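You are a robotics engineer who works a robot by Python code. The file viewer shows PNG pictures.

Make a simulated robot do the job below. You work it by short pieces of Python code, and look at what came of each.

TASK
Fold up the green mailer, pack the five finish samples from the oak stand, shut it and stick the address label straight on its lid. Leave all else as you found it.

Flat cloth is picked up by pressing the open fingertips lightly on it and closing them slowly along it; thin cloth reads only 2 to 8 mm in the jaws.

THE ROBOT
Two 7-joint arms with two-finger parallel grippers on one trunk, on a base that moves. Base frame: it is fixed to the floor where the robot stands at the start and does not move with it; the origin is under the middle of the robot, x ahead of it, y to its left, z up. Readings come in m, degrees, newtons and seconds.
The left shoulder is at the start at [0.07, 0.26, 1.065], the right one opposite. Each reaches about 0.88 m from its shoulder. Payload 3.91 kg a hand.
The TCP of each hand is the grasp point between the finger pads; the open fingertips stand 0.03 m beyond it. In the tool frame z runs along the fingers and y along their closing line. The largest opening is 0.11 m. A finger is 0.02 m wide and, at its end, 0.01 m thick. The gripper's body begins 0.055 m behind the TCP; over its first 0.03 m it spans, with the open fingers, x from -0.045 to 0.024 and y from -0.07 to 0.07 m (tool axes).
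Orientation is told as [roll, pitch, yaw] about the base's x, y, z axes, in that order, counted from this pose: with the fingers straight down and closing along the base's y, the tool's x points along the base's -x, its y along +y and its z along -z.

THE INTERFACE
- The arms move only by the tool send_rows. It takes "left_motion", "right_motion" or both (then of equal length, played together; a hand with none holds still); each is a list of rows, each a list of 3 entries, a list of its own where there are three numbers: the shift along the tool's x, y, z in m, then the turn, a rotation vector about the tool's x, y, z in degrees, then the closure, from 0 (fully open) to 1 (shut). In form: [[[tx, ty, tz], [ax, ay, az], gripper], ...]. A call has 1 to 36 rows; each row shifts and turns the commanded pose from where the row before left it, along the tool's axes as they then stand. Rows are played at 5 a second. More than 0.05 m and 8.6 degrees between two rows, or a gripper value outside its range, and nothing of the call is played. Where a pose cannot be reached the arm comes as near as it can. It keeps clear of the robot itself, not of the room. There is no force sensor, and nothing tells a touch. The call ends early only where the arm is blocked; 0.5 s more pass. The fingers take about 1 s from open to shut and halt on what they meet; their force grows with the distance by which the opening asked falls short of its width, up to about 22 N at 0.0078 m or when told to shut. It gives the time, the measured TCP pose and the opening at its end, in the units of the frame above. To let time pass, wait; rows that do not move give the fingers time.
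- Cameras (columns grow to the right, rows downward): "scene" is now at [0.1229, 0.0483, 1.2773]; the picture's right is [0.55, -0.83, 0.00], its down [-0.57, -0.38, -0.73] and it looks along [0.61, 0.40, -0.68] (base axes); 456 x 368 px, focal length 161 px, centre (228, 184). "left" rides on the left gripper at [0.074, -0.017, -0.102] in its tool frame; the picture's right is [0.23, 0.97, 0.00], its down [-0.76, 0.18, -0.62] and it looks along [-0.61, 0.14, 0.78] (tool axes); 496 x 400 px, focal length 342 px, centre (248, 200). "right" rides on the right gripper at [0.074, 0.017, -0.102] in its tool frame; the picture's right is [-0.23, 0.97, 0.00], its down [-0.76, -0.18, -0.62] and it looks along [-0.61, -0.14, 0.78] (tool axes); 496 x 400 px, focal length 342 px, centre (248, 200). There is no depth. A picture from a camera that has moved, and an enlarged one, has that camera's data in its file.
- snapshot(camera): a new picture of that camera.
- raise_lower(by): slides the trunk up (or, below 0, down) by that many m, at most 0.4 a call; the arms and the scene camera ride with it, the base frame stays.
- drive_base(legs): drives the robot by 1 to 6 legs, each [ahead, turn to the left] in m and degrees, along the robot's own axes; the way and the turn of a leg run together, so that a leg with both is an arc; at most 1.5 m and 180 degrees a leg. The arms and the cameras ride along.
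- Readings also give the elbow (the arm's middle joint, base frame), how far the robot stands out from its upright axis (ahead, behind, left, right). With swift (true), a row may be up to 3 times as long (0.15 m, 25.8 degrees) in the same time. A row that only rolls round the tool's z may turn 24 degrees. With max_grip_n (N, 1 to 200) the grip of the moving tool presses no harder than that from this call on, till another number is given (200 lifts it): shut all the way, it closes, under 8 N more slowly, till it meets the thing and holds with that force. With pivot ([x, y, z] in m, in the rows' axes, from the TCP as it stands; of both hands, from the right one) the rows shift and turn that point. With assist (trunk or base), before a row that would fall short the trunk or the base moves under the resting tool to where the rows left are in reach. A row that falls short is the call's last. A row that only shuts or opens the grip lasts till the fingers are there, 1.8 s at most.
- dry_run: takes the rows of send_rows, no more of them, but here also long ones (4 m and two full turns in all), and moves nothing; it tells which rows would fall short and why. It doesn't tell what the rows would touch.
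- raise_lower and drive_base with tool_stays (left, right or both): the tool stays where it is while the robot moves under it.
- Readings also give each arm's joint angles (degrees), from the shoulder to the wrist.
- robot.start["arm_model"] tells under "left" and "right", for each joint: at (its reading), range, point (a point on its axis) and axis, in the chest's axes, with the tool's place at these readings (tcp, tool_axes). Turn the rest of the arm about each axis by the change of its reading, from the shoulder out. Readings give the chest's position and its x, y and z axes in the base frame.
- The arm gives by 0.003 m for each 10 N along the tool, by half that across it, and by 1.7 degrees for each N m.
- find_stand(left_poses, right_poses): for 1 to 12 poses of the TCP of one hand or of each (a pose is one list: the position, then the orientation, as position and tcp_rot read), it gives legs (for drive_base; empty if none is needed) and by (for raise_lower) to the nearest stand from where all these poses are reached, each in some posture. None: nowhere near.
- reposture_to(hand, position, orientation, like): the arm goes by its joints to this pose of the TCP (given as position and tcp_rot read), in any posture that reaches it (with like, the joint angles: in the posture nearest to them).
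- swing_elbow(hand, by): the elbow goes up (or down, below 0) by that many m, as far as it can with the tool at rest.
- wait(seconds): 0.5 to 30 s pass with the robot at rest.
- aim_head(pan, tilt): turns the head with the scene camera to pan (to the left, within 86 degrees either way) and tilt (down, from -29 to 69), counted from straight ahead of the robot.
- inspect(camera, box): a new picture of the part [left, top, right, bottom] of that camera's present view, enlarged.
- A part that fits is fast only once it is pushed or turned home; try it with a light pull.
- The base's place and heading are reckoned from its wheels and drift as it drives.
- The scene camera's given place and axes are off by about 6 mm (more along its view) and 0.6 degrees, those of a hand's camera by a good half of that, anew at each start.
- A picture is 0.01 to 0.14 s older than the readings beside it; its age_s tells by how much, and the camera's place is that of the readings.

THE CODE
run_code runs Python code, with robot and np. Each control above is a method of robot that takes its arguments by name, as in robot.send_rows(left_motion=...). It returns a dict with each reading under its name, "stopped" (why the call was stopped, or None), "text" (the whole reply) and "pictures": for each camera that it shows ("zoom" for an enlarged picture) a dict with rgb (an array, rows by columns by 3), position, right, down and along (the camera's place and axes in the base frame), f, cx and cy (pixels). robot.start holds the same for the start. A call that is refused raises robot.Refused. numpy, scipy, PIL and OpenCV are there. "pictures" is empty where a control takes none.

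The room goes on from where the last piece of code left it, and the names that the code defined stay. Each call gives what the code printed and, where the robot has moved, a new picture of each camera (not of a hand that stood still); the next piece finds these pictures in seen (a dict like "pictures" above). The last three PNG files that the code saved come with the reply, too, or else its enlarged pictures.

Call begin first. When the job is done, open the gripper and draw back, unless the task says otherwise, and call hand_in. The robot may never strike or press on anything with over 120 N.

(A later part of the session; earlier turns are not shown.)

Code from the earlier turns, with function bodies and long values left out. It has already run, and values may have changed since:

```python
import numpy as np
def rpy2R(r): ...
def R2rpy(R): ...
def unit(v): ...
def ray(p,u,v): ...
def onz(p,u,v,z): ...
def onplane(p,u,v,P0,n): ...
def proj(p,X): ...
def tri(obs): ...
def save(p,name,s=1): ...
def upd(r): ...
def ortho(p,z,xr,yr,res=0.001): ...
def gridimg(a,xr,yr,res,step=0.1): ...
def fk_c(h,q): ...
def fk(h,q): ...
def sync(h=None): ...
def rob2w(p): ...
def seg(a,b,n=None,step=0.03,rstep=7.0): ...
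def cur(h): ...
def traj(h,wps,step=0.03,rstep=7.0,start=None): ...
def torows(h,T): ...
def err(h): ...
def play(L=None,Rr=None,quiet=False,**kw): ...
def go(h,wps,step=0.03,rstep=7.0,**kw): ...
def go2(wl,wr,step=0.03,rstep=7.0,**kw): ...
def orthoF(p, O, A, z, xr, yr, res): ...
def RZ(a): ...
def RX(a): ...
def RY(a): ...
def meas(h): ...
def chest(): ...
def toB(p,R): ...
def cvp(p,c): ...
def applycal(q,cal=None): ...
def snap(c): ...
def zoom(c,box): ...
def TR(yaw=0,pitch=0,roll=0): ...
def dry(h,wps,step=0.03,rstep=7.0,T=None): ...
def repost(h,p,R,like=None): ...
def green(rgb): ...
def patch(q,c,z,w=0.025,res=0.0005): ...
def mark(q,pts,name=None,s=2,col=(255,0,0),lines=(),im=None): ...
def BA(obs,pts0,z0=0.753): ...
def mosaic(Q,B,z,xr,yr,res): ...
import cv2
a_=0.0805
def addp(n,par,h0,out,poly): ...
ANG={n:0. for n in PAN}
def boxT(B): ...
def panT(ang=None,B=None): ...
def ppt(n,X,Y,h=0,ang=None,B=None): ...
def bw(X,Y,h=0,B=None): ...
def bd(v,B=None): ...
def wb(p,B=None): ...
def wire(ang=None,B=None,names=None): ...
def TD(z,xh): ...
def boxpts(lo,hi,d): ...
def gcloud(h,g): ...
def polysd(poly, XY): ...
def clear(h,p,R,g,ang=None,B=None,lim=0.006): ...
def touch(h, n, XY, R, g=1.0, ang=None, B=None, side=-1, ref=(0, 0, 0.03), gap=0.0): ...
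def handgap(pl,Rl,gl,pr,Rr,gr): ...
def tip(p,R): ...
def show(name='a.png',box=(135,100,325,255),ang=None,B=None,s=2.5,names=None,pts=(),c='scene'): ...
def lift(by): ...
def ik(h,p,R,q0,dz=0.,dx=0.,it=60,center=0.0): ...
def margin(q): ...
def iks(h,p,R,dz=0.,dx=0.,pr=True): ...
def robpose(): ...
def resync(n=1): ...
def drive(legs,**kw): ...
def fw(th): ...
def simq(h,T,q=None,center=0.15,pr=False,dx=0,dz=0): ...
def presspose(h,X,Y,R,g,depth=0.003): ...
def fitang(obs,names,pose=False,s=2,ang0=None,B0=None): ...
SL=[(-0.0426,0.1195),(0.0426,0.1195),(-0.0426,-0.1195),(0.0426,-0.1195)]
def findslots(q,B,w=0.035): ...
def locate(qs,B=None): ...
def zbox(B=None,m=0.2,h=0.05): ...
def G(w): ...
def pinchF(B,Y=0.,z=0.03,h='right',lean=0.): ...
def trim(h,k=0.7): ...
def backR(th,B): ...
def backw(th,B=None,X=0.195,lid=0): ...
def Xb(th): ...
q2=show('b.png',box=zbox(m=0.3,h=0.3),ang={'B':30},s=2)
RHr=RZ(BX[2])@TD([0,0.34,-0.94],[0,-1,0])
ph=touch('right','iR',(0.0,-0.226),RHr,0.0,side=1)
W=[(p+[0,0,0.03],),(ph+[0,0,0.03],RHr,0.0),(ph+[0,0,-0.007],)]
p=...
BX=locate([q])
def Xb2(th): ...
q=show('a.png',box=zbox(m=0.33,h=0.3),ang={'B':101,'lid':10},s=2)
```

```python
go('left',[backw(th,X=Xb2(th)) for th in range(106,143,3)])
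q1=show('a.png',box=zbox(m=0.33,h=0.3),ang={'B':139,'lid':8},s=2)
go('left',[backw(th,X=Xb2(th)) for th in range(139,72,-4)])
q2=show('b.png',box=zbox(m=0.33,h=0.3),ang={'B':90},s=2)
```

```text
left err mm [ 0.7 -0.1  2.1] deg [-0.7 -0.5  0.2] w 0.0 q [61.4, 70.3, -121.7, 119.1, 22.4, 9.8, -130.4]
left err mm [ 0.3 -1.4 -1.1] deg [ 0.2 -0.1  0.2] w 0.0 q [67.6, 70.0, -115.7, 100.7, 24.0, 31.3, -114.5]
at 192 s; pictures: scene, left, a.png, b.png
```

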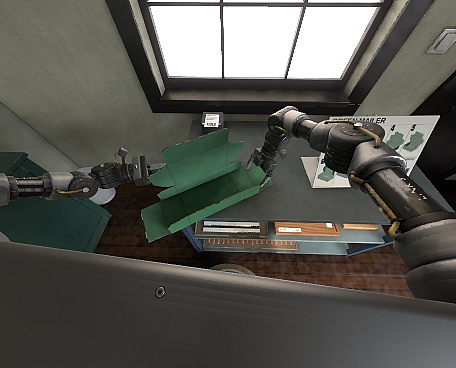

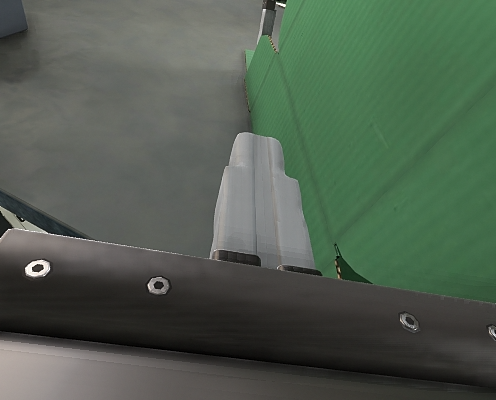

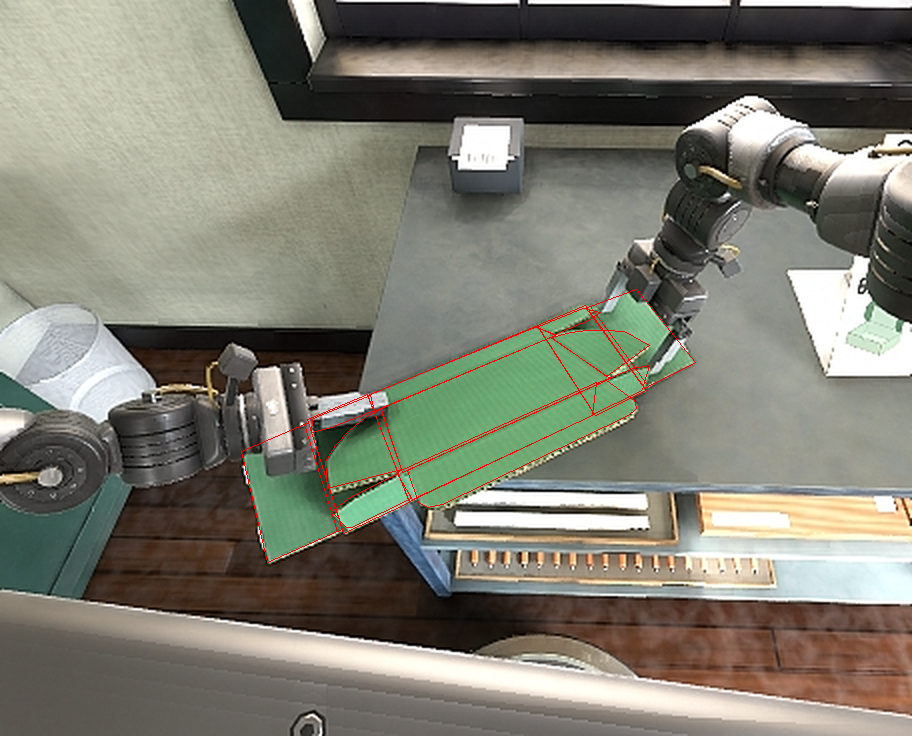

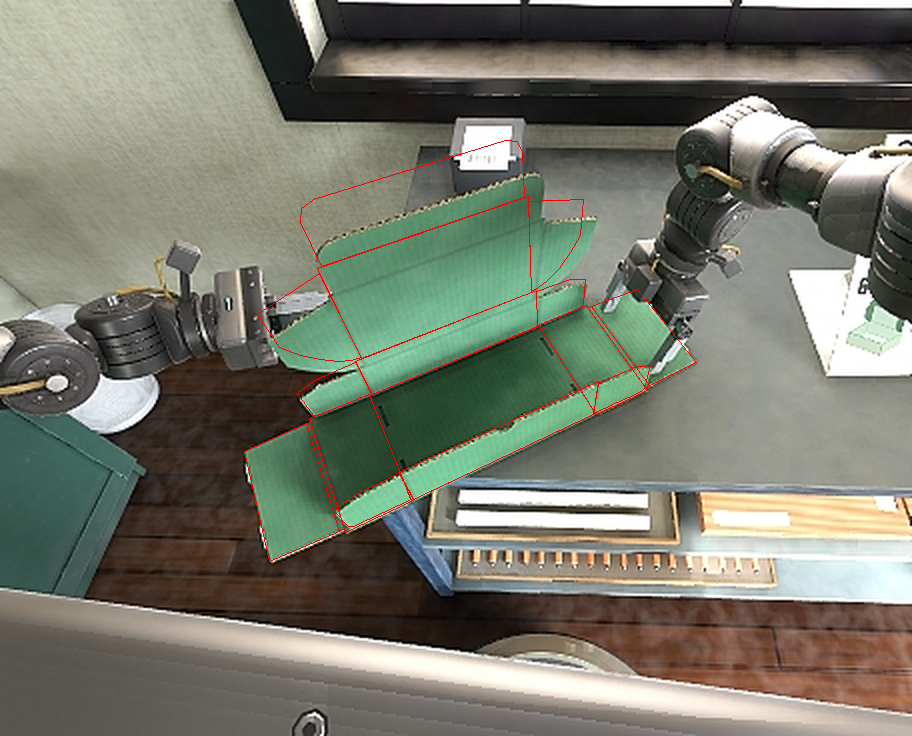

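```python
p,R,g=cur('left')
Rv=RZ(BX[2])@TD([0,-1,0.12],[0,0,1])
go('left',[(p+bd([0.02,0.10,0.0]),),(tip(bw(0.03,0.30,0.14),Rv),Rv,0.0)])
q3=snap('left'); mark(q3,[],'a.png',2,lines=wire({'B':96,'lid':4}))
```

```text
left err mm [-0.  -0.7 -1.8] deg [-0.1 -0.   0.2] w 0.1098 q [33.7, 81.5, -119.0, 100.6, 74.4, 49.5, -109.2]
at 195 s; pictures: scene, left, a.png
```

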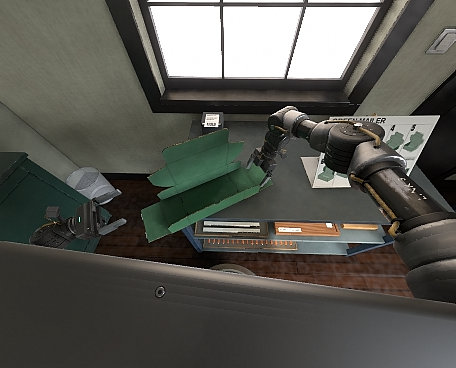

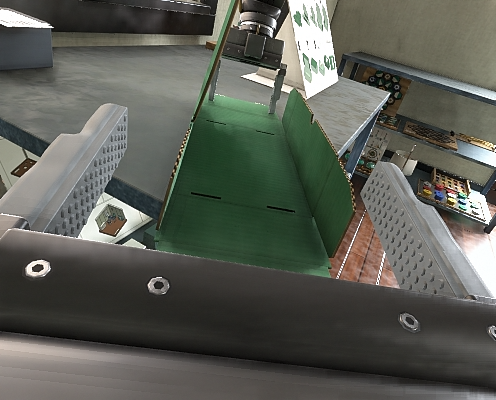

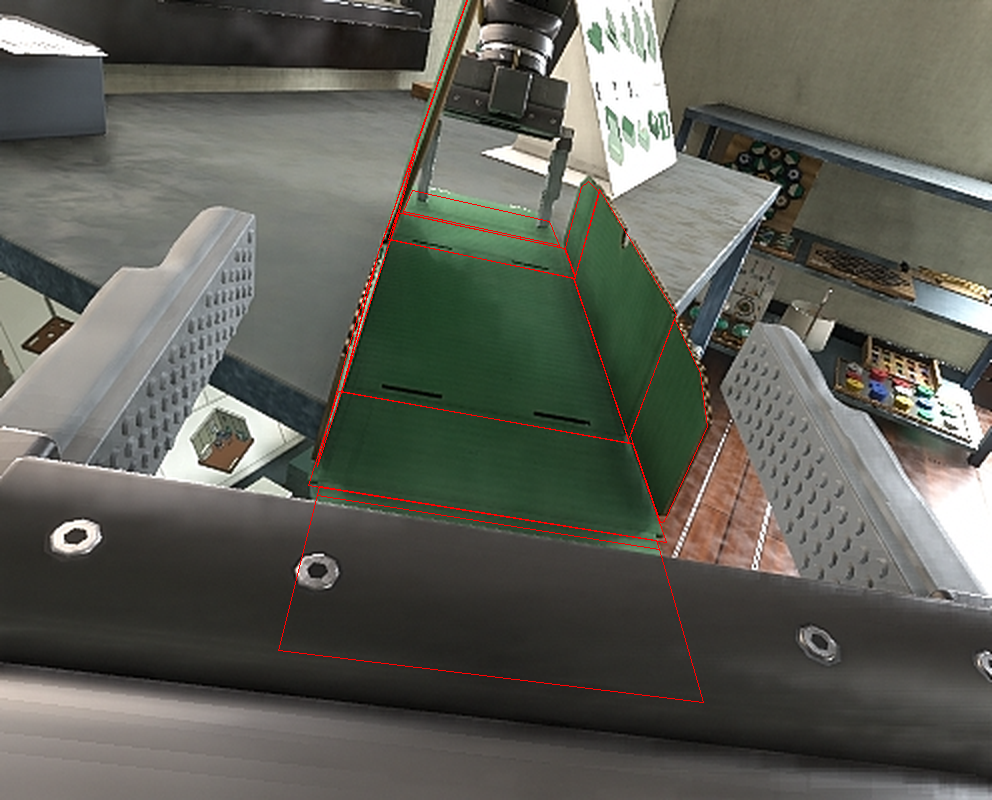

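```python
ANG['B']=95.5;ANG['lid']=5.5;ANG['F']=90.5
Rb=RZ(BX[2])@TD([0.12,-1,-0.15],[0,0,1])
def backin(th,lid,X=0.225): return touch('left','lid',(X,0.10),Rb,1.0,{'B':th,'lid':lid},side=1),Rb
p0,_=backin(95.5,5.5)
print(clear('left',p0,Rb,1.,lim=0.02),clear('left',*backin(68,-6),1.,{'B':68,'lid':-6},lim=0.02))
go('left',[(p0+bd([-0.025,0.12,0]),Rb,1.0),(p0+bd([-0.02,0,0]),)])
path=[backin(95.5-27.5*k,5.5-12*k) for k in np.linspace(0,1,10)]
go('left',path)
q1=show('a.png',box=zbox(m=0.33,h=0.3),ang={'B':68,'lid':-6},s=2)
go('left',path[::-1]+[(p0+bd([-0.015,0,0]),),(p0+bd([-0.02,0.12,0]),),(tip(bw(0.03,0.30,0.14),Rv),Rv,0.0)])
q3=snap('left'); mark(q3,[],'b.png',2,lines=wire({'B':91,'lid':4}))
```

```text
{'lid': (0.0, 'f-'), 'wL': (-1.5, 'f-')} {'lid': (0.0, 'f-'), 'wL': (-0.9, 'body')}
left err mm [-0.  -0.1 -1.5] deg [-0.3  0.1  0. ] w 0.0001 q [48.1, 73.7, -108.4, 127.4, 33.5, 3.3, -132.4]
left err mm [ 0.5 -0.2  0.8] deg [-0.4  0.1  0. ] w 0.0001 q [54.0, 72.8, -102.7, 111.1, 26.4, 13.6, -118.0]
left err mm [-0.4  0.1 -1. ] deg [ 0.3  0.1 -0.1] w 0.11 q [29.6, 82.2, -113.6, 101.0, 72.2, 50.2, -109.9]
at 203 s; pictures: scene, a.png, b.png
```

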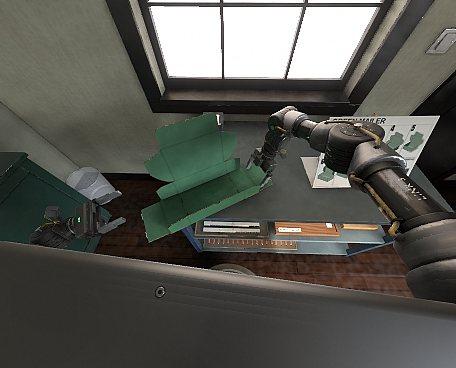

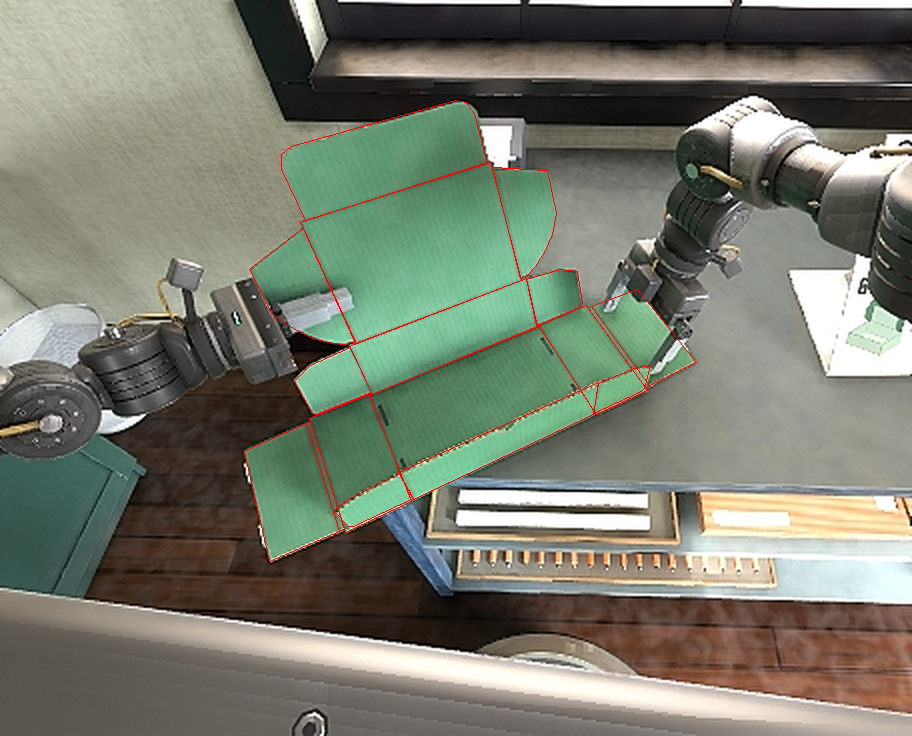

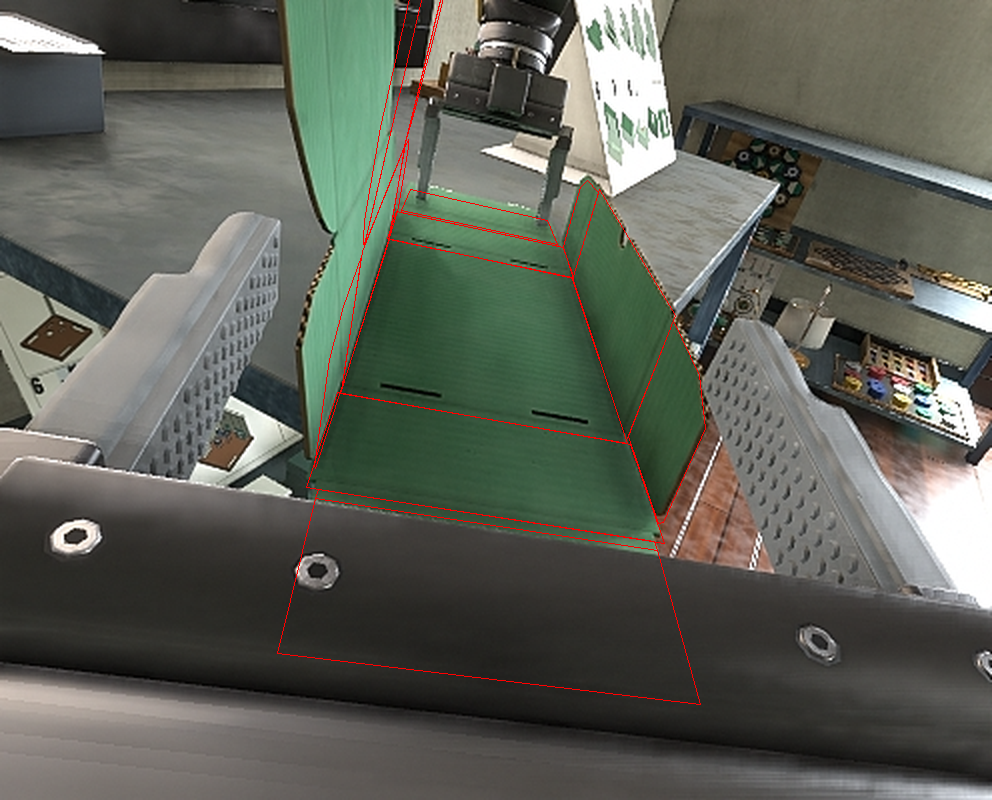

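```python
fitang([(q3,'eBL',(.1415,.1987),(299,348)),(q3,'lid',(.1595,.1145),(331,235)),(q3,'wL',(.229,.1848),(289,85))],['B','lid'],ang0={'B':80})
def overbend_back(thmax,th0=72):
    p0,R=backw(th0,X=Xb2(th0))
    go('left',[(p0+bd([0.02,0.13,0]),R,1.0),(p0+bd([0.02,0,0]),)],quiet=True)
    go('left',[backw(th,X=Xb2(th)) for th in np.linspace(th0,thmax,20)])
    go('left',[backw(th,X=Xb2(th)) for th in np.linspace(thmax,78,14)]+[(backw(78,X=Xb2(78))[0]+bd([0.02,0.13,0]),),(tip(bw(0.03,0.30,0.14),Rv),Rv,0.0)],quiet=True)
    upd(robot.wait(seconds=0.5))
overbend_back(137)
q3=snap('left'); mark(q3,[],'b.png',2,lines=wire({'B':91,'lid':4}))
```

```text
{'B': 79.6, 'lid': 1.8} [ 0.479   0.1352 34.3408] res [-0.4  8.1  1.2  6.3 -2.  26.5]
left err mm [-0.1 -1.2 -0.1] deg [-0.3 -0.4  0.2] w 0.0 q [56.4, 71.6, -112.9, 118.5, 17.6, 11.3, -130.2]
at 216 s; pictures: scene, b.png
```

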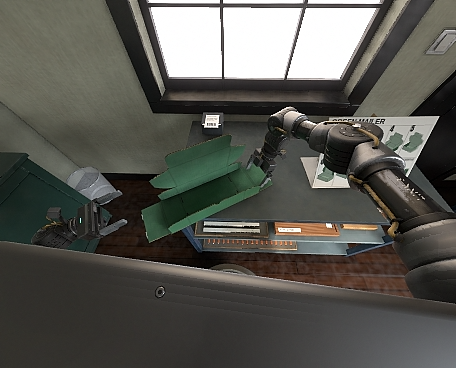

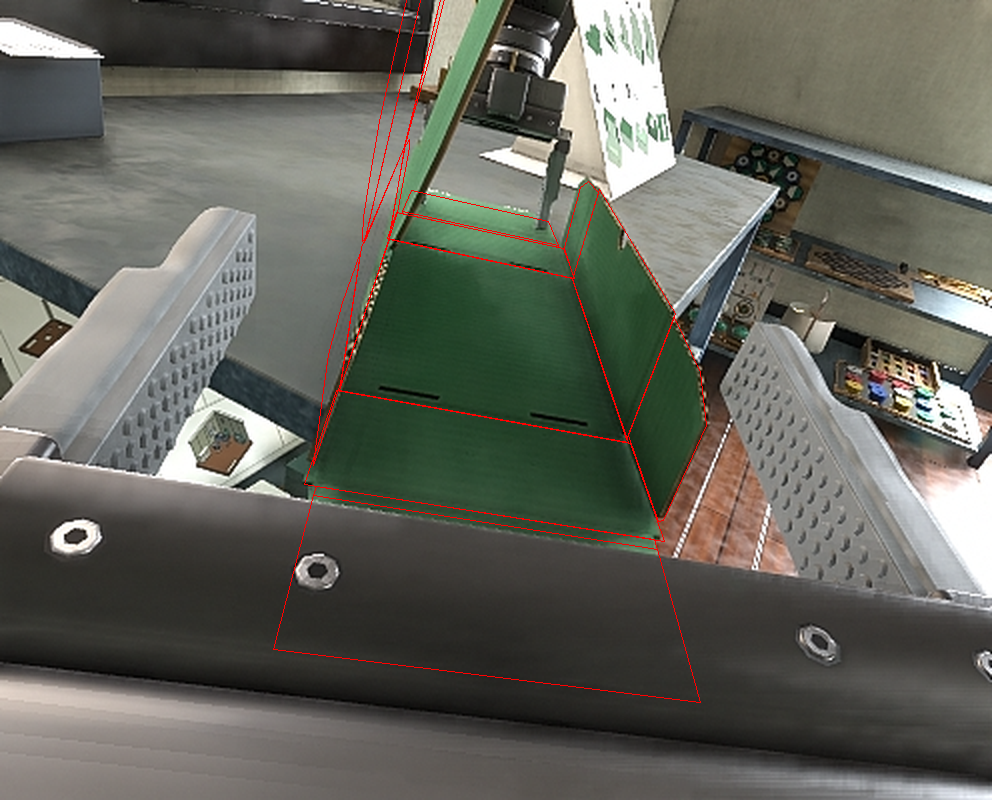

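```python
def easeback(th1,lid1,th0=99,lid0=8):
    p0,_=backin(th0,lid0)
    go('left',[(p0+bd([-0.025,0.12,0]),Rb,1.0),(p0+bd([-0.02,0,0]),)],quiet=True)
    path=[backin(th0+(th1-th0)*k,lid0+(lid1-lid0)*k) for k in np.linspace(0,1,8)]
    go('left',path)
    go('left',path[::-1]+[(p0+bd([-0.015,0,0]),),(p0+bd([-0.02,0.12,0]),),(tip(bw(0.03,0.30,0.14),Rv),Rv,0.0)],quiet=True)
    upd(robot.wait(seconds=0.5))
easeback(82,-1)
q3=snap('left'); mark(q3,[],'b.png',2,lines=wire({'B':91,'lid':4}))
```

```text
left err mm [ 0.1 -2.  -0.2] deg [-0.  -0.1 -0.1] w 0.0 q [52.8, 74.5, -104.2, 119.1, 27.6, 8.6, -123.0]
at 225 s; pictures: scene, b.png
```

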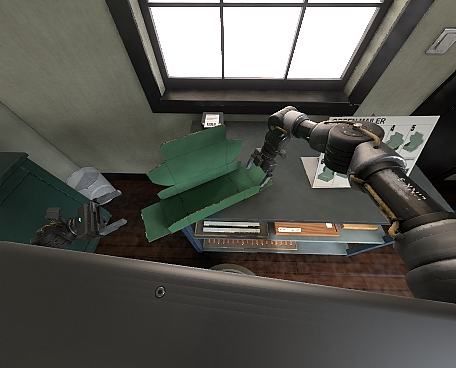

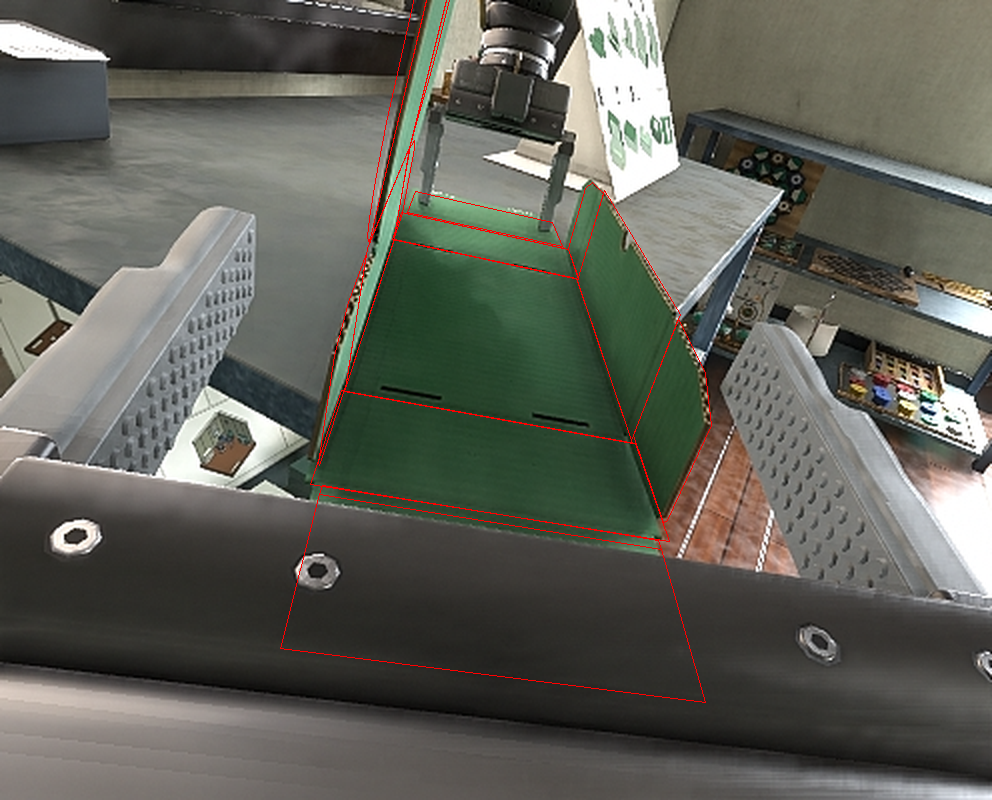

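```python
ANG['B']=92.5;ANG['lid']=5.
def BR(z,x): return RZ(BX[2])@TD(z,x)
p,R,g=cur('right')
go('right',[(p+[0,0,0.03],),(p+[0,0,0.10],)],quiet=True)
q=zoom('scene',zbox(m=0.3,h=0.1)); BX=locate([q,q3,snap('right')])
RHr=BR([0.27,0,-0.96],[-1,0,0]); gh=G(0.07)
ph=presspose('right',0.005,-0.06,RHr,gh,0.0)
print(clear('right',ph,RHr,gh,lim=0.03))
W=[(ph+bd([-0.035,-0.08,0.11]),RHr,gh),(ph+bd([-0.03,0,0.11]),),(ph+bd([-0.005,0,0.02]),),(ph+[0,0,-0.005],)]
T=traj('right',W)
def pathclear(h,T,ang=None,lim=0.006,skip=()):
    worst={}
    for i,(p,R,g) in enumerate(T):
        for n,v in clear(h,p,R,g,ang[i] if isinstance(ang,list) else ang,lim=lim).items():
            if n not in skip and (n not in worst or v[0]<worst[n][0]): worst[n]=v+(i,)
    return worst
print(pathclear('right',T,lim=0.015)); dry('right',W)
def earR(e,th):
    t=1 if e[2]=='L' else -1
    if e[1]=='F': b=np.array([-0.17,0.45*t,0.88])
    else:
        b=np.array([np.interp(th,[0,60,100,145],[0.22,0.0,-0.2,-0.33]),t*np.interp(th,[0,90,145],[0.7,0.65,0.55]),0.7])
    return BR(-b,[0,t*1.0,-0.3] if e[1]=='F' else [0,-t,1.0])
def earp(e,th,r=0.055,z=0.02):
    t=1 if e[2]=='L' else -1; s=-1 if e[1]=='F' else 1; h='left' if t>0 else 'right'
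    R=earR(e,th); return touch(h,e,(s*(a_+z),t*(0.1225+r)),R,1.0,{e:th}),R
for e in('eBL','eFL'):
    for th in(0,30,60,90,120,145):
        p,R=earp(e,th); print(e,th,clear('left',p,R,1.,{e:th},lim=0.012),handgap(p,R,1.,ph,RHr,gh),[(round(margin(o[0])),o[0].round()) for o in iks('left',p,R,pr=False)[:1]])
```

```text
box [ 0.4823  0.1348 34.4704] n 6 res [ 1.4 -0.7  1.4 -1.4 -1.2  1.5 -2.1  0.9  1.   0.3 -0.5 -0.5]
{'base': (-0.0, 'f+'), 'F': (21.6, 'cam'), 'oR': (19.1, 'f-'), 'table': (3.0, 'f+')}
{'base': (-1.5, 'f+', 20), 'table': (-2.0, 'f+', 20)}
right dry: every row is in reach
eBL 0 {'eBL': (-0.0, 'f+')} (193, 'f+', 'body') [(40, array([  35.,   71.,  -61.,  104.,  -40.,   16., -128.]))]
eBL 30 {'eBL': (-0.0, 'f+'), 'oL': (10.0, 'f-'), 'wL': (5.7, 'cam')} (182, 'f+', 'body') [(30, array([  22.,   73.,  -51.,  114.,  -35.,    3., -126.]))]
eBL 60 {'eBL': (0.0, 'f+'), 'oL': (9.8, 'f+'), 'wL': (-1.3, 'cam')} (161, 'f+', 'body') [(21, array([  16.,   72.,  -49.,  123.,  -30.,  -12., -124.]))]
eBL 90 {'eBL': (-0.0, 'f+'), 'oL': (8.2, 'f+'), 'table': (11.2, 'f+')} (127, 'cam', 'body') [(15, array([  19.,   68.,  -57.,  129.,  -21.,  -30., -125.]))]
eBL 120 {'base': (7.7, 'f+'), 'eFL': (6.5, 'body'), 'eBL': (-0.0, 'f-'), 'wL': (0.3, 'body'), 'table': (10.7, 'f+')} (90, 'cam', 'body') [(13, array([  26.,   62.,  -65.,  131.,  -20.,  -46., -124.]))]
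eBL 145 {'base': (7.9, 'f+'), 'eFL': (7.0, 'body'), 'eBL': (-0.0, 'f-'), 'wL': (-1.4, 'body'), 'table': (10.9, 'f+')} (63, 'cam', 'body') [(14, array([  19.,   54.,  -51.,  130.,  -32.,  -55., -122.]))]
eFL 0 {'eFL': (-0.0, 'f+')} (173, 'f+', 'body') []
eFL 30 {'eFL': (-0.0, 'f+')} (168, 'f+', 'body') []
eFL 60 {'eFL': (0.0, 'f+'), 'oL': (12.0, 'f-')} (153, 'f-', 'body') [(1, array([ 53.,  62., -94., 143., -44., -53.,  86.]))]
eFL 90 {'eFL': (-0.0, 'f-'), 'oL': (11.9, 'f-')} (127, 'bulge', 'body') [(4, array([ 58.,  57., -94., 140., -50., -51.,  93.]))]
eFL 120 {'base': (11.9, 'f-'), 'eFL': (0.0, 'f-')} (101, 'bulge', 'body') [(6, array([  -7.,    9.,  -19.,  138.,   52., -106.,  -81.]))]
eFL 145 {'base': (12.0, 'f-'), 'F': (6.2, 'body'), 'eFL': (-0.0, 'f-')} (80, 'bulge', 'body') [(7, array([  -6.,    9.,  -23.,  137.,   47., -104.,  -73.]))]
at 226 s; pictures: scene, right, 234_zoom.png
```

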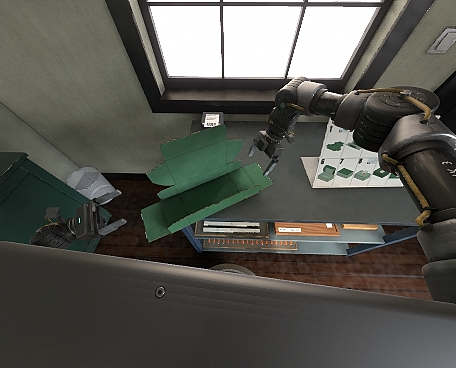

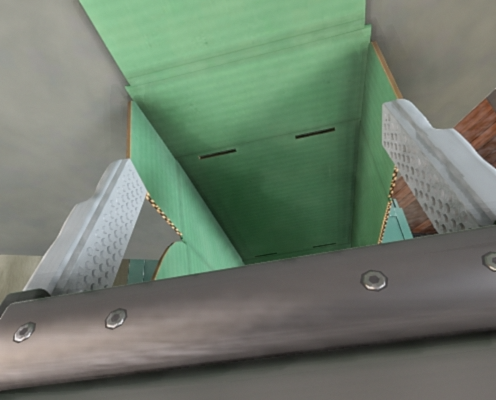

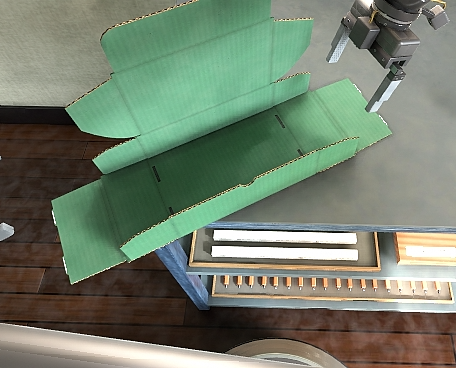

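```python
p,R,g=cur('right'); pl,Rl,gl=cur('left')
go2([(pl+[-0.02,0.06,0.12],BR([0,-0.7,-0.7],[0,0,1]),1.0)],[(p+[-0.06,-0.12,0.05],)])
drive([[-0.03,0],[0,17],[-0.06,0]])
upd(robot.aim_head(pan=0,tilt=52))
q=zoom('scene',zbox(m=0.3,h=0.1)); BX=locate([q]); mark(q,[],'a.png',2,lines=wire())
for e in('eBL','eFL'):
    for th in(0,70,145):
        p,R=earp(e,th); print(e,th,[(round(margin(o[0])),o[0].round()) for o in iks('left',p,R,pr=False)[:3]])
RHr=BR([0.27,0,-0.96],[-1,0,0]); ph=presspose('right',0.005,-0.06,RHr,gh,0.0)
W=[(ph+bd([-0.035,-0.10,0.12]),RHr,gh),(ph+bd([-0.03,0,0.11]),),(ph+bd([-0.005,0,0.02]),),(ph+[0,0,-0.005],)]
T=traj('right',W);print(pathclear('right',T,lim=0.015),simq('right',T)); dry('right',W)
```

```text
left err mm [ 1.3 -2.1 -3.3] deg [ 0.1 -0.1  0.4] w 0.0 q [29.1, 125.2, -68.6, 128.6, -7.7, 33.0, -119.9]
right err mm [-0.7 -1.3 -1. ] deg [-0.1 -0.2  0. ] w 0.1096 q [97.1, 30.2, -103.9, 90.4, -70.2, 23.8, 28.4]
robot (array([-0.0714, -0.0156,  0.    ]), np.float64(17.400000000000006)) None
slots found 1
eBL 0 [(42, array([  75.,   34., -105.,   66.,  -35.,   36., -126.]))]
eBL 70 [(47, array([  66.,   43.,  -94.,   97.,  -31.,   -3., -119.])), (1, array([  25.,  -18.,   16.,   94.,   53., -114.,   50.]))]
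eBL 145 [(43, array([  65.,   32.,  -93.,  101.,  -29.,  -34., -111.])), (0, array([ 20., -23.,  27.,  96., -74., -80., 166.]))]
eFL 0 [(19, array([ 66.,  39., -93., 125., -55., -38.,  86.])), (5, array([   4.,   -0.,  -22.,  125.,   48., -110.,  -93.]))]
eFL 70 [(31, array([ 68.,  37., -91., 113., -53., -30.,  79.])), (7, array([  11.,   -7.,  -15.,  114.,   46., -108.,  -99.]))]
eFL 145 [(30, array([ 70.,  26., -92., 106., -54., -31.,  84.])), (12, array([  15.,  -10.,  -23.,  107.,   49., -103.,  -94.]))]
{'base': (-1.5, 'f+', 24), 'table': (-2.0, 'f+', 24)} (14, np.float64(0.0), array([  80.,   12., -105.,   80.,  -62.,  -19.,  139.]))
right dry: every row is in reach
at 233 s; pictures: scene, right, left, a.png
```

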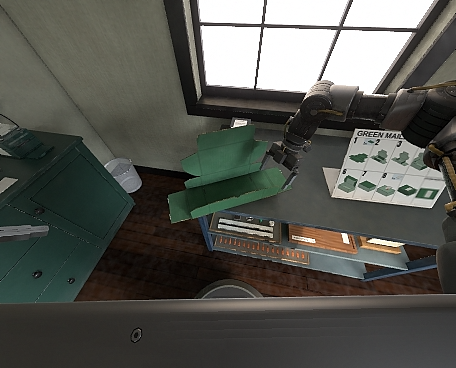

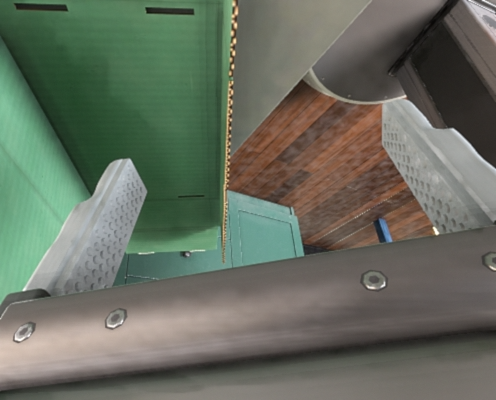

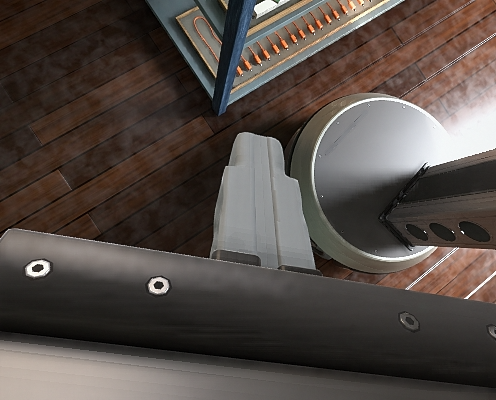

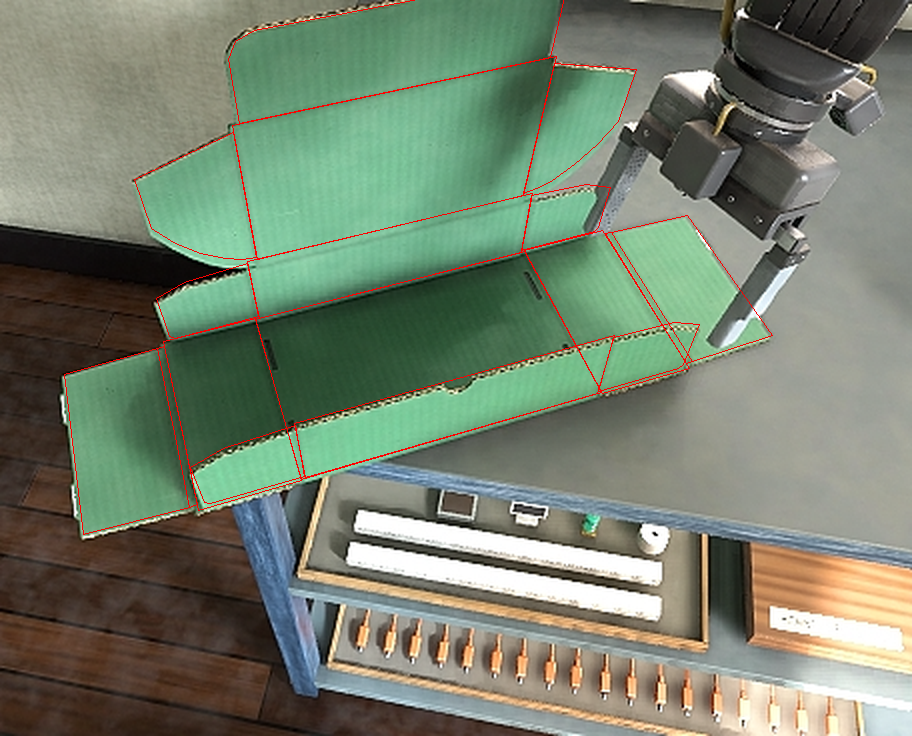

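```python
def findslots(q,B,w=0.03):
    out=[]; a=np.asarray(q['rgb']).astype(np.float32); g0=a[...,1]-(a[...,0]+a[...,2])/2; res=0.0005
    for c in SL:
        xs=c[0]+np.arange(-w,w+1e-9,res); ys=c[1]+np.arange(-w*0.5,w*0.5+1e-9,res)
        X,Y=np.meshgrid(xs,ys,indexing='ij'); R,t=boxT(B); Wd=np.stack([X,Y,0*X+0.0005],-1)@R.T+t; D=Wd-q['position']; zz=D@q['along']
        if zz.min()<0.02: continue
        U=(q['cx']+q['f']*(D@q['right'])/zz-0.5).astype(np.float32); V=(q['cy']+q['f']*(D@q['down'])/zz-0.5).astype(np.float32)
        g=cv2.remap(g0,U,V,cv2.INTER_LINEAR); md=np.median(g)
        if md<8: continue
        g=np.clip(g/np.maximum(cv2.morphologyEx(cv2.GaussianBlur(g,(0,0),1.5),cv2.MORPH_CLOSE,np.ones((1,21))),4),0,1)
        n,lab,st,cen=cv2.connectedComponentsWithStats((g<0.6).astype(np.uint8))
        for k in range(1,n):
            if 58<st[k,3]<76 and 4<st[k,2]<20 and st[k,0]>0 and st[k,1]>0 and st[k,0]+st[k,2]<g.shape[1] and st[k,1]+st[k,3]<g.shape[0]:
                mk=cv2.dilate((lab==k).astype(np.uint8),np.ones((3,3)))>0; ww=(1-g)*mk
                out.append((c,(Wd*ww[...,None]).sum((0,1))/ww.sum()))
    return out
BX=locate([q]); BX=locate([q,zoom('right',[0,0,248,200])])
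RHr=BR([0.27,0,-0.96],[-1,0,0]); ph=presspose('right',0.005,-0.06,RHr,gh,0.0)
W=[(ph+bd([-0.035,-0.10,0.12]),RHr,gh),(ph+bd([-0.03,0,0.11]),),(ph+bd([-0.005,0,0.02]),)]
go('right',W); print(trim('right'))
go('right',[(ph+[0,0,0.005],),(ph+[0,0,-0.005],None,None,4)])
p0,R=earp('eBL',0)
W=[(p0+bd([0.015,0.12,0.07]),R,1.0),(p0+bd([0.012,0,0]),)]
print(pathclear('left',traj('left',W),lim=0.01))
dry('left',W+[earp('eBL',th) for th in range(0,146,10)])
go('left',W[:1]); print(trim('left'))
q=show('a.png',box=None,c='left',s=2)
```

```text
box [ 0.4795  0.1363 34.2013] n 2 res [-0.2  0.3  0.2 -0.3]
box [ 0.4799  0.1362 34.3442] n 5 res [-0.1  0.1  0.8 -0.2 -1.2  1.   0.1 -0.5  0.4 -0.5]
right err mm [ 1.6 -1.6  0.1] deg [-0.1 -0.   0. ] w 0.0698 q [82.7, 12.6, -104.3, 84.5, -64.1, -18.3, 142.9]
[ 1.3 -1.8  0.7]
right err mm [-2.2  1.3  4.4] deg [ 0.1 -0.  -0.1] w 0.0698 q [80.4, 11.3, -104.9, 80.8, -61.8, -19.1, 140.3]
{}
left dry: every row is in reach
left err mm [-1.4 -3.7  2.3] deg [-0.   0.  -0.1] w 0.0 q [71.2, 45.7, -77.5, 63.2, -70.2, 33.7, -150.2]
[-1.1 -3.3  2.6]
at 243 s; pictures: scene, right, left, a.png
```

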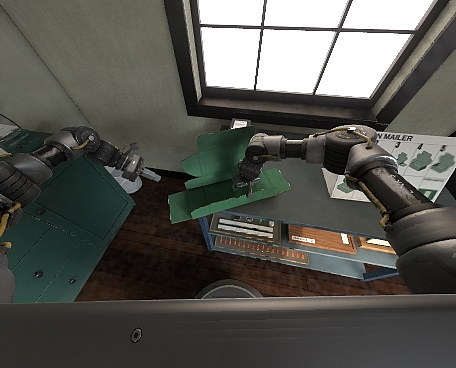

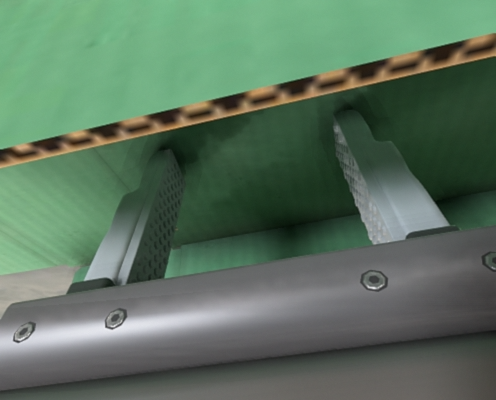

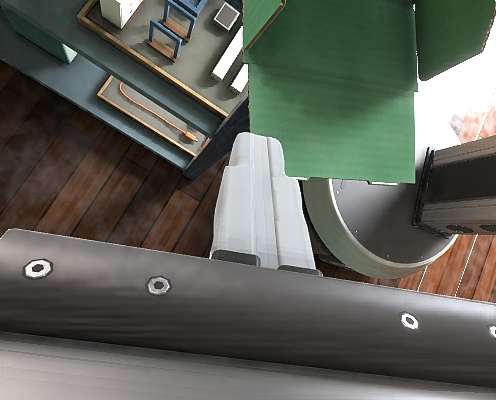

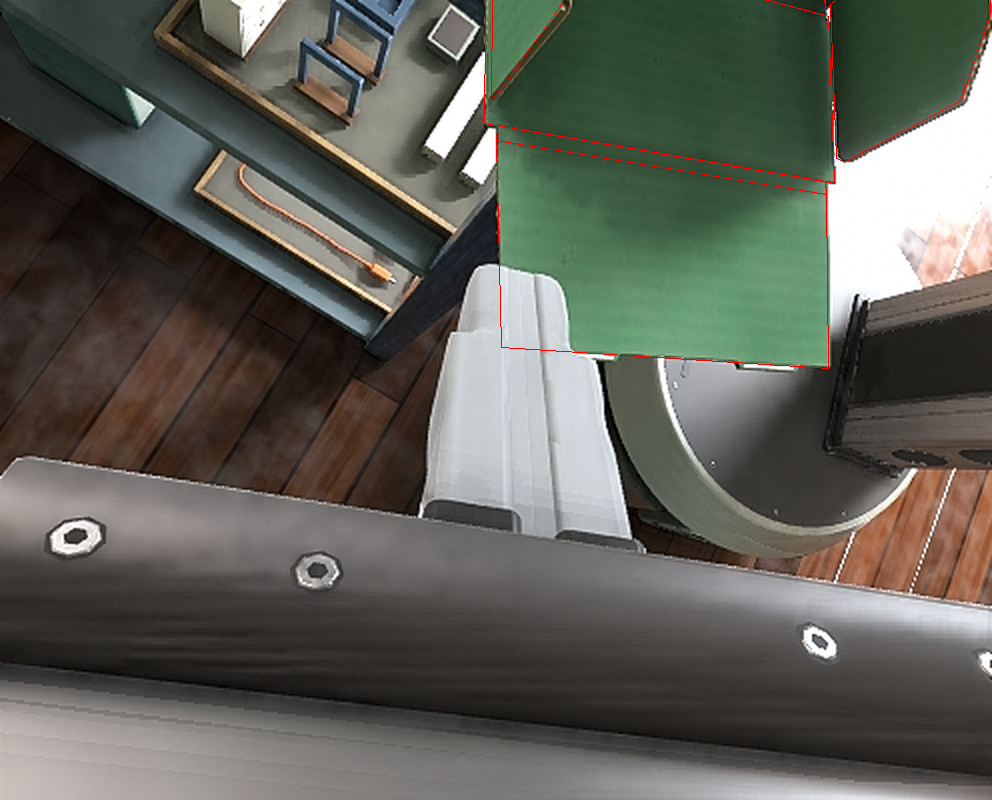

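```python
def earR(e,th):
    t=1 if e[2]=='L' else -1
    if e[1]=='F': return BR(-np.array([-0.17,0.45*t,0.88]),[0,t*1.0,-0.3])
    b=np.array([np.interp(th,[0,60,100,145],[0.2,0.0,-0.22,-0.36]),t*np.interp(th,[0,90,145],[0.8,0.78,0.68]),np.interp(th,[0,90,145],[0.58,0.6,0.62])])
    return BR(-b,[0,-t,1.0])
ths=list(range(0,141,5))
T=[earp('eBL',th,z=0.024)+(1.,) for th in ths]
print(pathclear('left',T,[{'eBL':th} for th in ths],lim=0.012))
```

```text
{'eBL': (0.0, 'f+', 0), 'wL': (-0.6, 'cam', 14), 'oL': (10.7, 'f+', 20), 'base': (10.6, 'f+', 21), 'eFL': (1.8, 'body', 28)}
at 243 s; pictures: none, as the robot has not moved
```

```python
def earR(e,th):
    t=1 if e[2]=='L' else -1
    if e[1]=='F': return BR(-np.array([-0.17,0.45*t,0.88]),[0,t*1.0,-0.3])
    b=np.array([np.interp(th,[0,60,100,145],[0.2,0.0,-0.22,-0.36]),t*np.interp(th,[0,90,145],[0.8,0.78,0.68]),np.interp(th,[0,90,145],[0.58,0.6,0.62])])
    return BR(-b,[np.interp(th,[0,40,90,145],[0,KR,KR,0]),-t,1.0])
best=None
for KR in(-0.3,-0.15,0.15,0.3):
    T=[earp('eBL',th,z=0.024)+(1.,) for th in ths]
    w=pathclear('left',T,[{'eBL':th} for th in ths],lim=0.012,skip=['eBL']); print(KR,w)
    m=min(v[0] for k,v in w.items() if k!='eFL')
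    if best is None or m>best[0]: best=(m,KR)
KR=best[1]
if best[0]>1:
    p0,R=earp('eBL',0,z=0.024)
    go('left',[(p0+bd([0.015,0.05,0.03]),R),(p0+bd([0.012,0,0]),)])
    go('left',[earp('eBL',th,z=0.024) for th in ths])
    q1=show('a.png',box=zbox(m=0.25,h=0.1),ang={'eBL':140},s=2)
    go('left',[earp('eBL',th,z=0.024) for th in range(135,64,-10)]+[(earp('eBL',65,z=0.024)[0]+bd([0,0.03,0.01]),)])
    q2=show('b.png',box=zbox(m=0.25,h=0.1),ang={'eBL':92},s=2)
```

```text
-0.3 {'oL': (9.8, 'f+', 18), 'wL': (0.9, 'body', 28), 'base': (9.8, 'f+', 21), 'eFL': (2.1, 'body', 28)}
-0.15 {'wL': (0.8, 'body', 28), 'oL': (10.2, 'f+', 20), 'base': (10.2, 'f+', 20), 'eFL': (2.0, 'body', 28)}
0.15 {'oL': (11.3, 'f+', 20), 'wL': (-0.5, 'cam', 14), 'base': (10.7, 'f+', 26), 'eFL': (1.7, 'body', 27)}
0.3 {'oL': (11.2, 'f-', 11), 'wL': (-1.1, 'cam', 17), 'eFL': (1.5, 'body', 27), 'base': (10.8, 'f+', 27)}
at 243 s; pictures: none, as the robot has not moved
```

```python
KR=-0.3
p0,R=earp('eBL',0,z=0.024)
go('left',[(p0+bd([0.015,0.05,0.03]),R),(p0+bd([0.012,0,0]),)])
go('left',[earp('eBL',th,z=0.024) for th in ths])
q1=show('a.png',box=zbox(m=0.25,h=0.1),ang={'eBL':140},s=2)
go('left',[earp('eBL',th,z=0.024) for th in range(135,64,-10)]+[(earp('eBL',65,z=0.024)[0]+bd([0,0.03,0.01]),)])
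q2=show('b.png',box=zbox(m=0.25,h=0.1),ang={'eBL':92},s=2)
```

```text
left err mm [ 0.5  0.4 -0.9] deg [ 0.1 -0.  -0.1] w 0.0 q [62.6, 32.0, -76.3, 52.2, -56.5, 35.2, -149.0]
left err mm [-4.4  5.  -1. ] deg [0.5 0.3 0.3] w 0.0 q [41.7, 35.7, -65.7, 102.4, -28.3, -31.6, -135.6]
left err mm [-2.5  1.5  1.1] deg [-0.  -0.1  0.1] w 0.0 q [46.7, 48.2, -65.9, 94.6, -39.0, 5.7, -145.3]
at 253 s; pictures: scene, left, a.png, b.png
```

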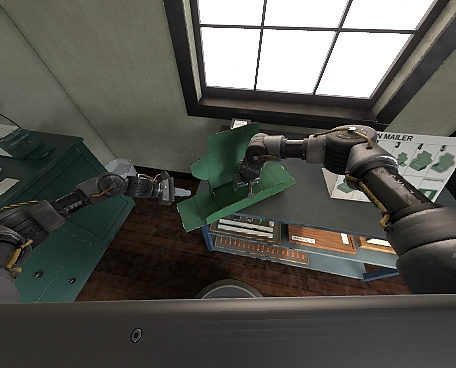

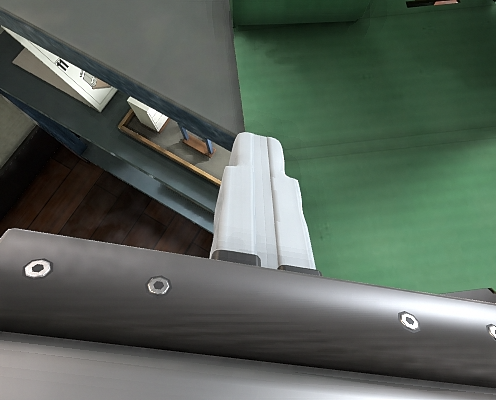

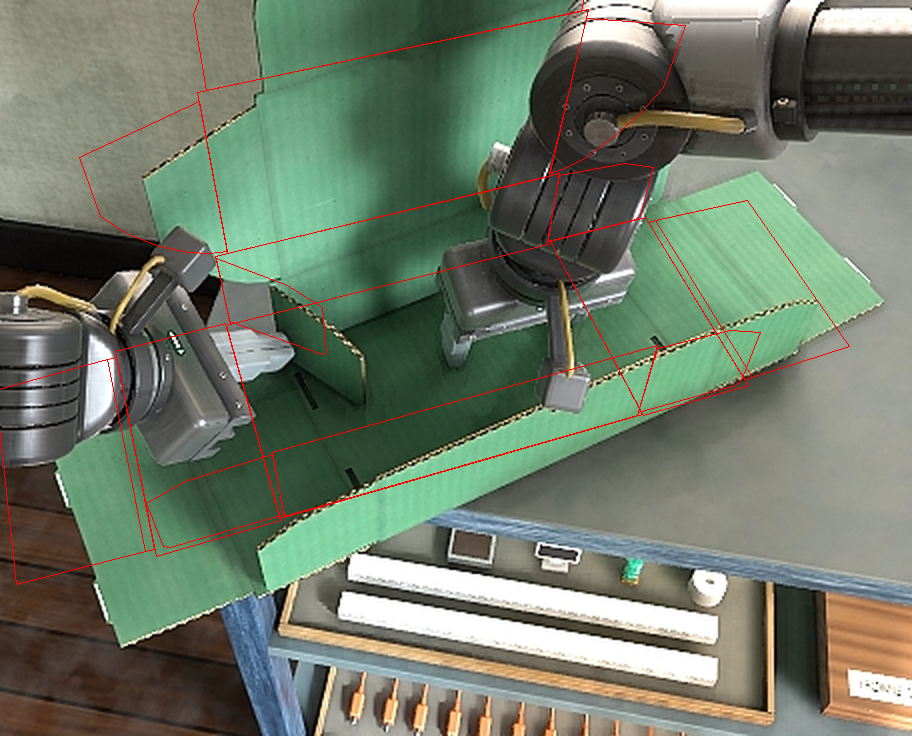

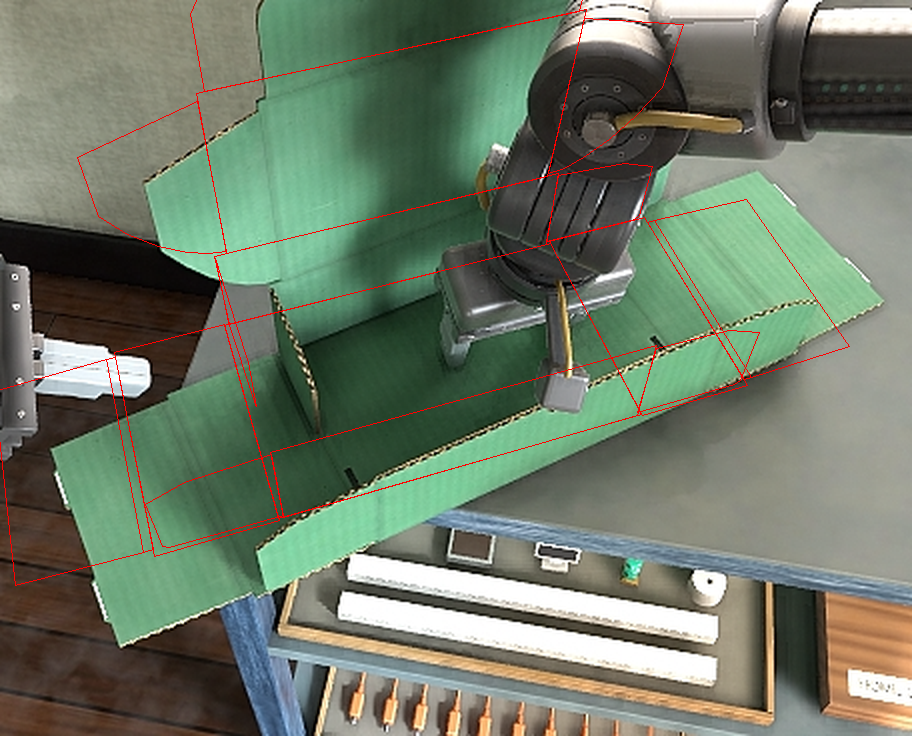

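```python
Bold=BX.copy()
a1,B1=fitang([(q1,'iL',(-.0745,.289),(119,646)),(q1,'iR',(-.0745,-.289),(884,300)),(q1,'iR',(.0745,-.289),(758,171)),(q1,'eFL',(-.1415,.1987),(259,551)),(q1,'eFR',(-.1415,-.1987),(818,302)),(q1,'wL',(.285,.1848),(144,179)),(q1,'lid',(.316,.1145),(258,94)),(q1,'eBL',(.1415,.1987),(362,357)),(q1,'eBL',(.0835,.197),(365,406)),(q1,'eBL',(.157,.1225),(276,281))],['F','B','lid','wL','eBL'],pose=True,ang0={'eBL':120})
a2,B2=fitang([(q2,'iL',(-.0745,.289),(119,646)),(q2,'iL',(.0745,.289),(53,451)),(q2,'iR',(-.0745,-.289),(884,300)),(q2,'iR',(.0745,-.289),(758,171)),(q2,'eFL',(-.1415,.1987),(259,551)),(q2,'eFR',(-.1415,-.1987),(818,302)),(q2,'wL',(.285,.1848),(146,184)),(q2,'lid',(.316,.1145),(260,99)),(q2,'eBL',(.1415,.1987),(314,392)),(q2,'eBL',(.157,.1225),(274,289))],['F','B','lid','wL','eBL'],pose=True,ang0={'eBL':90})
p,R=earp('eBL',140,z=0.024)
print(clear('left',p+[-.0044,.005,-.001],R,1.,a1,B1,lim=0.03))
print(wb(p+R[:,2]*0.03,B1))
print(clear('right',*meas('right'),gh,a2,B2,lim=0.03))
mark(q1,[],'a.png',2,lines=wire(a1,B1))
z=zoom('scene',[150,155,215,210]);save(z,'b.png',2)
```

```text
{'F': 86.3, 'B': 91.1, 'lid': -0.3, 'wL': 1.5, 'eBL': 115.3} [ 0.4899  0.0947 42.8918] res [ 1.6 -0.7  2.3 -0.3  1.6 -1.5 -0.5 -0.9  2.9 -0.9 -0.4  0.2 -1.   0.6
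  0.6  0.3 -1.9 -1.6 -4.5  2.8]
{'F': 86.5, 'B': 93.1, 'lid': -1.9, 'wL': 1.6, 'eBL': 86.5} [ 0.4898  0.0942 42.9207] res [ 1.3  0.4 -1.3 -1.   2.1 -0.5  1.2 -1.7 -1.1 -0.2  2.4 -1.2 -1.2  0.7
 -1.3  0.7  0.5  1.3 -1.5 -1.6]
{'base': (10.9, 'f+'), 'B': (0.6, 'f-'), 'eBL': (-1.5, 'f-'), 'oL': (9.6, 'f+'), 'lid': (27.2, 'f-'), 'wL': (4.5, 'cam'), 'table': (12.6, 'f+')}
[0.0689 0.1188 0.022 ]
{'base': (1.0, 'f+'), 'F': (15.2, 'cam'), 'table': (4.0, 'f+')}
at 253 s; pictures: a.png, b.png
```

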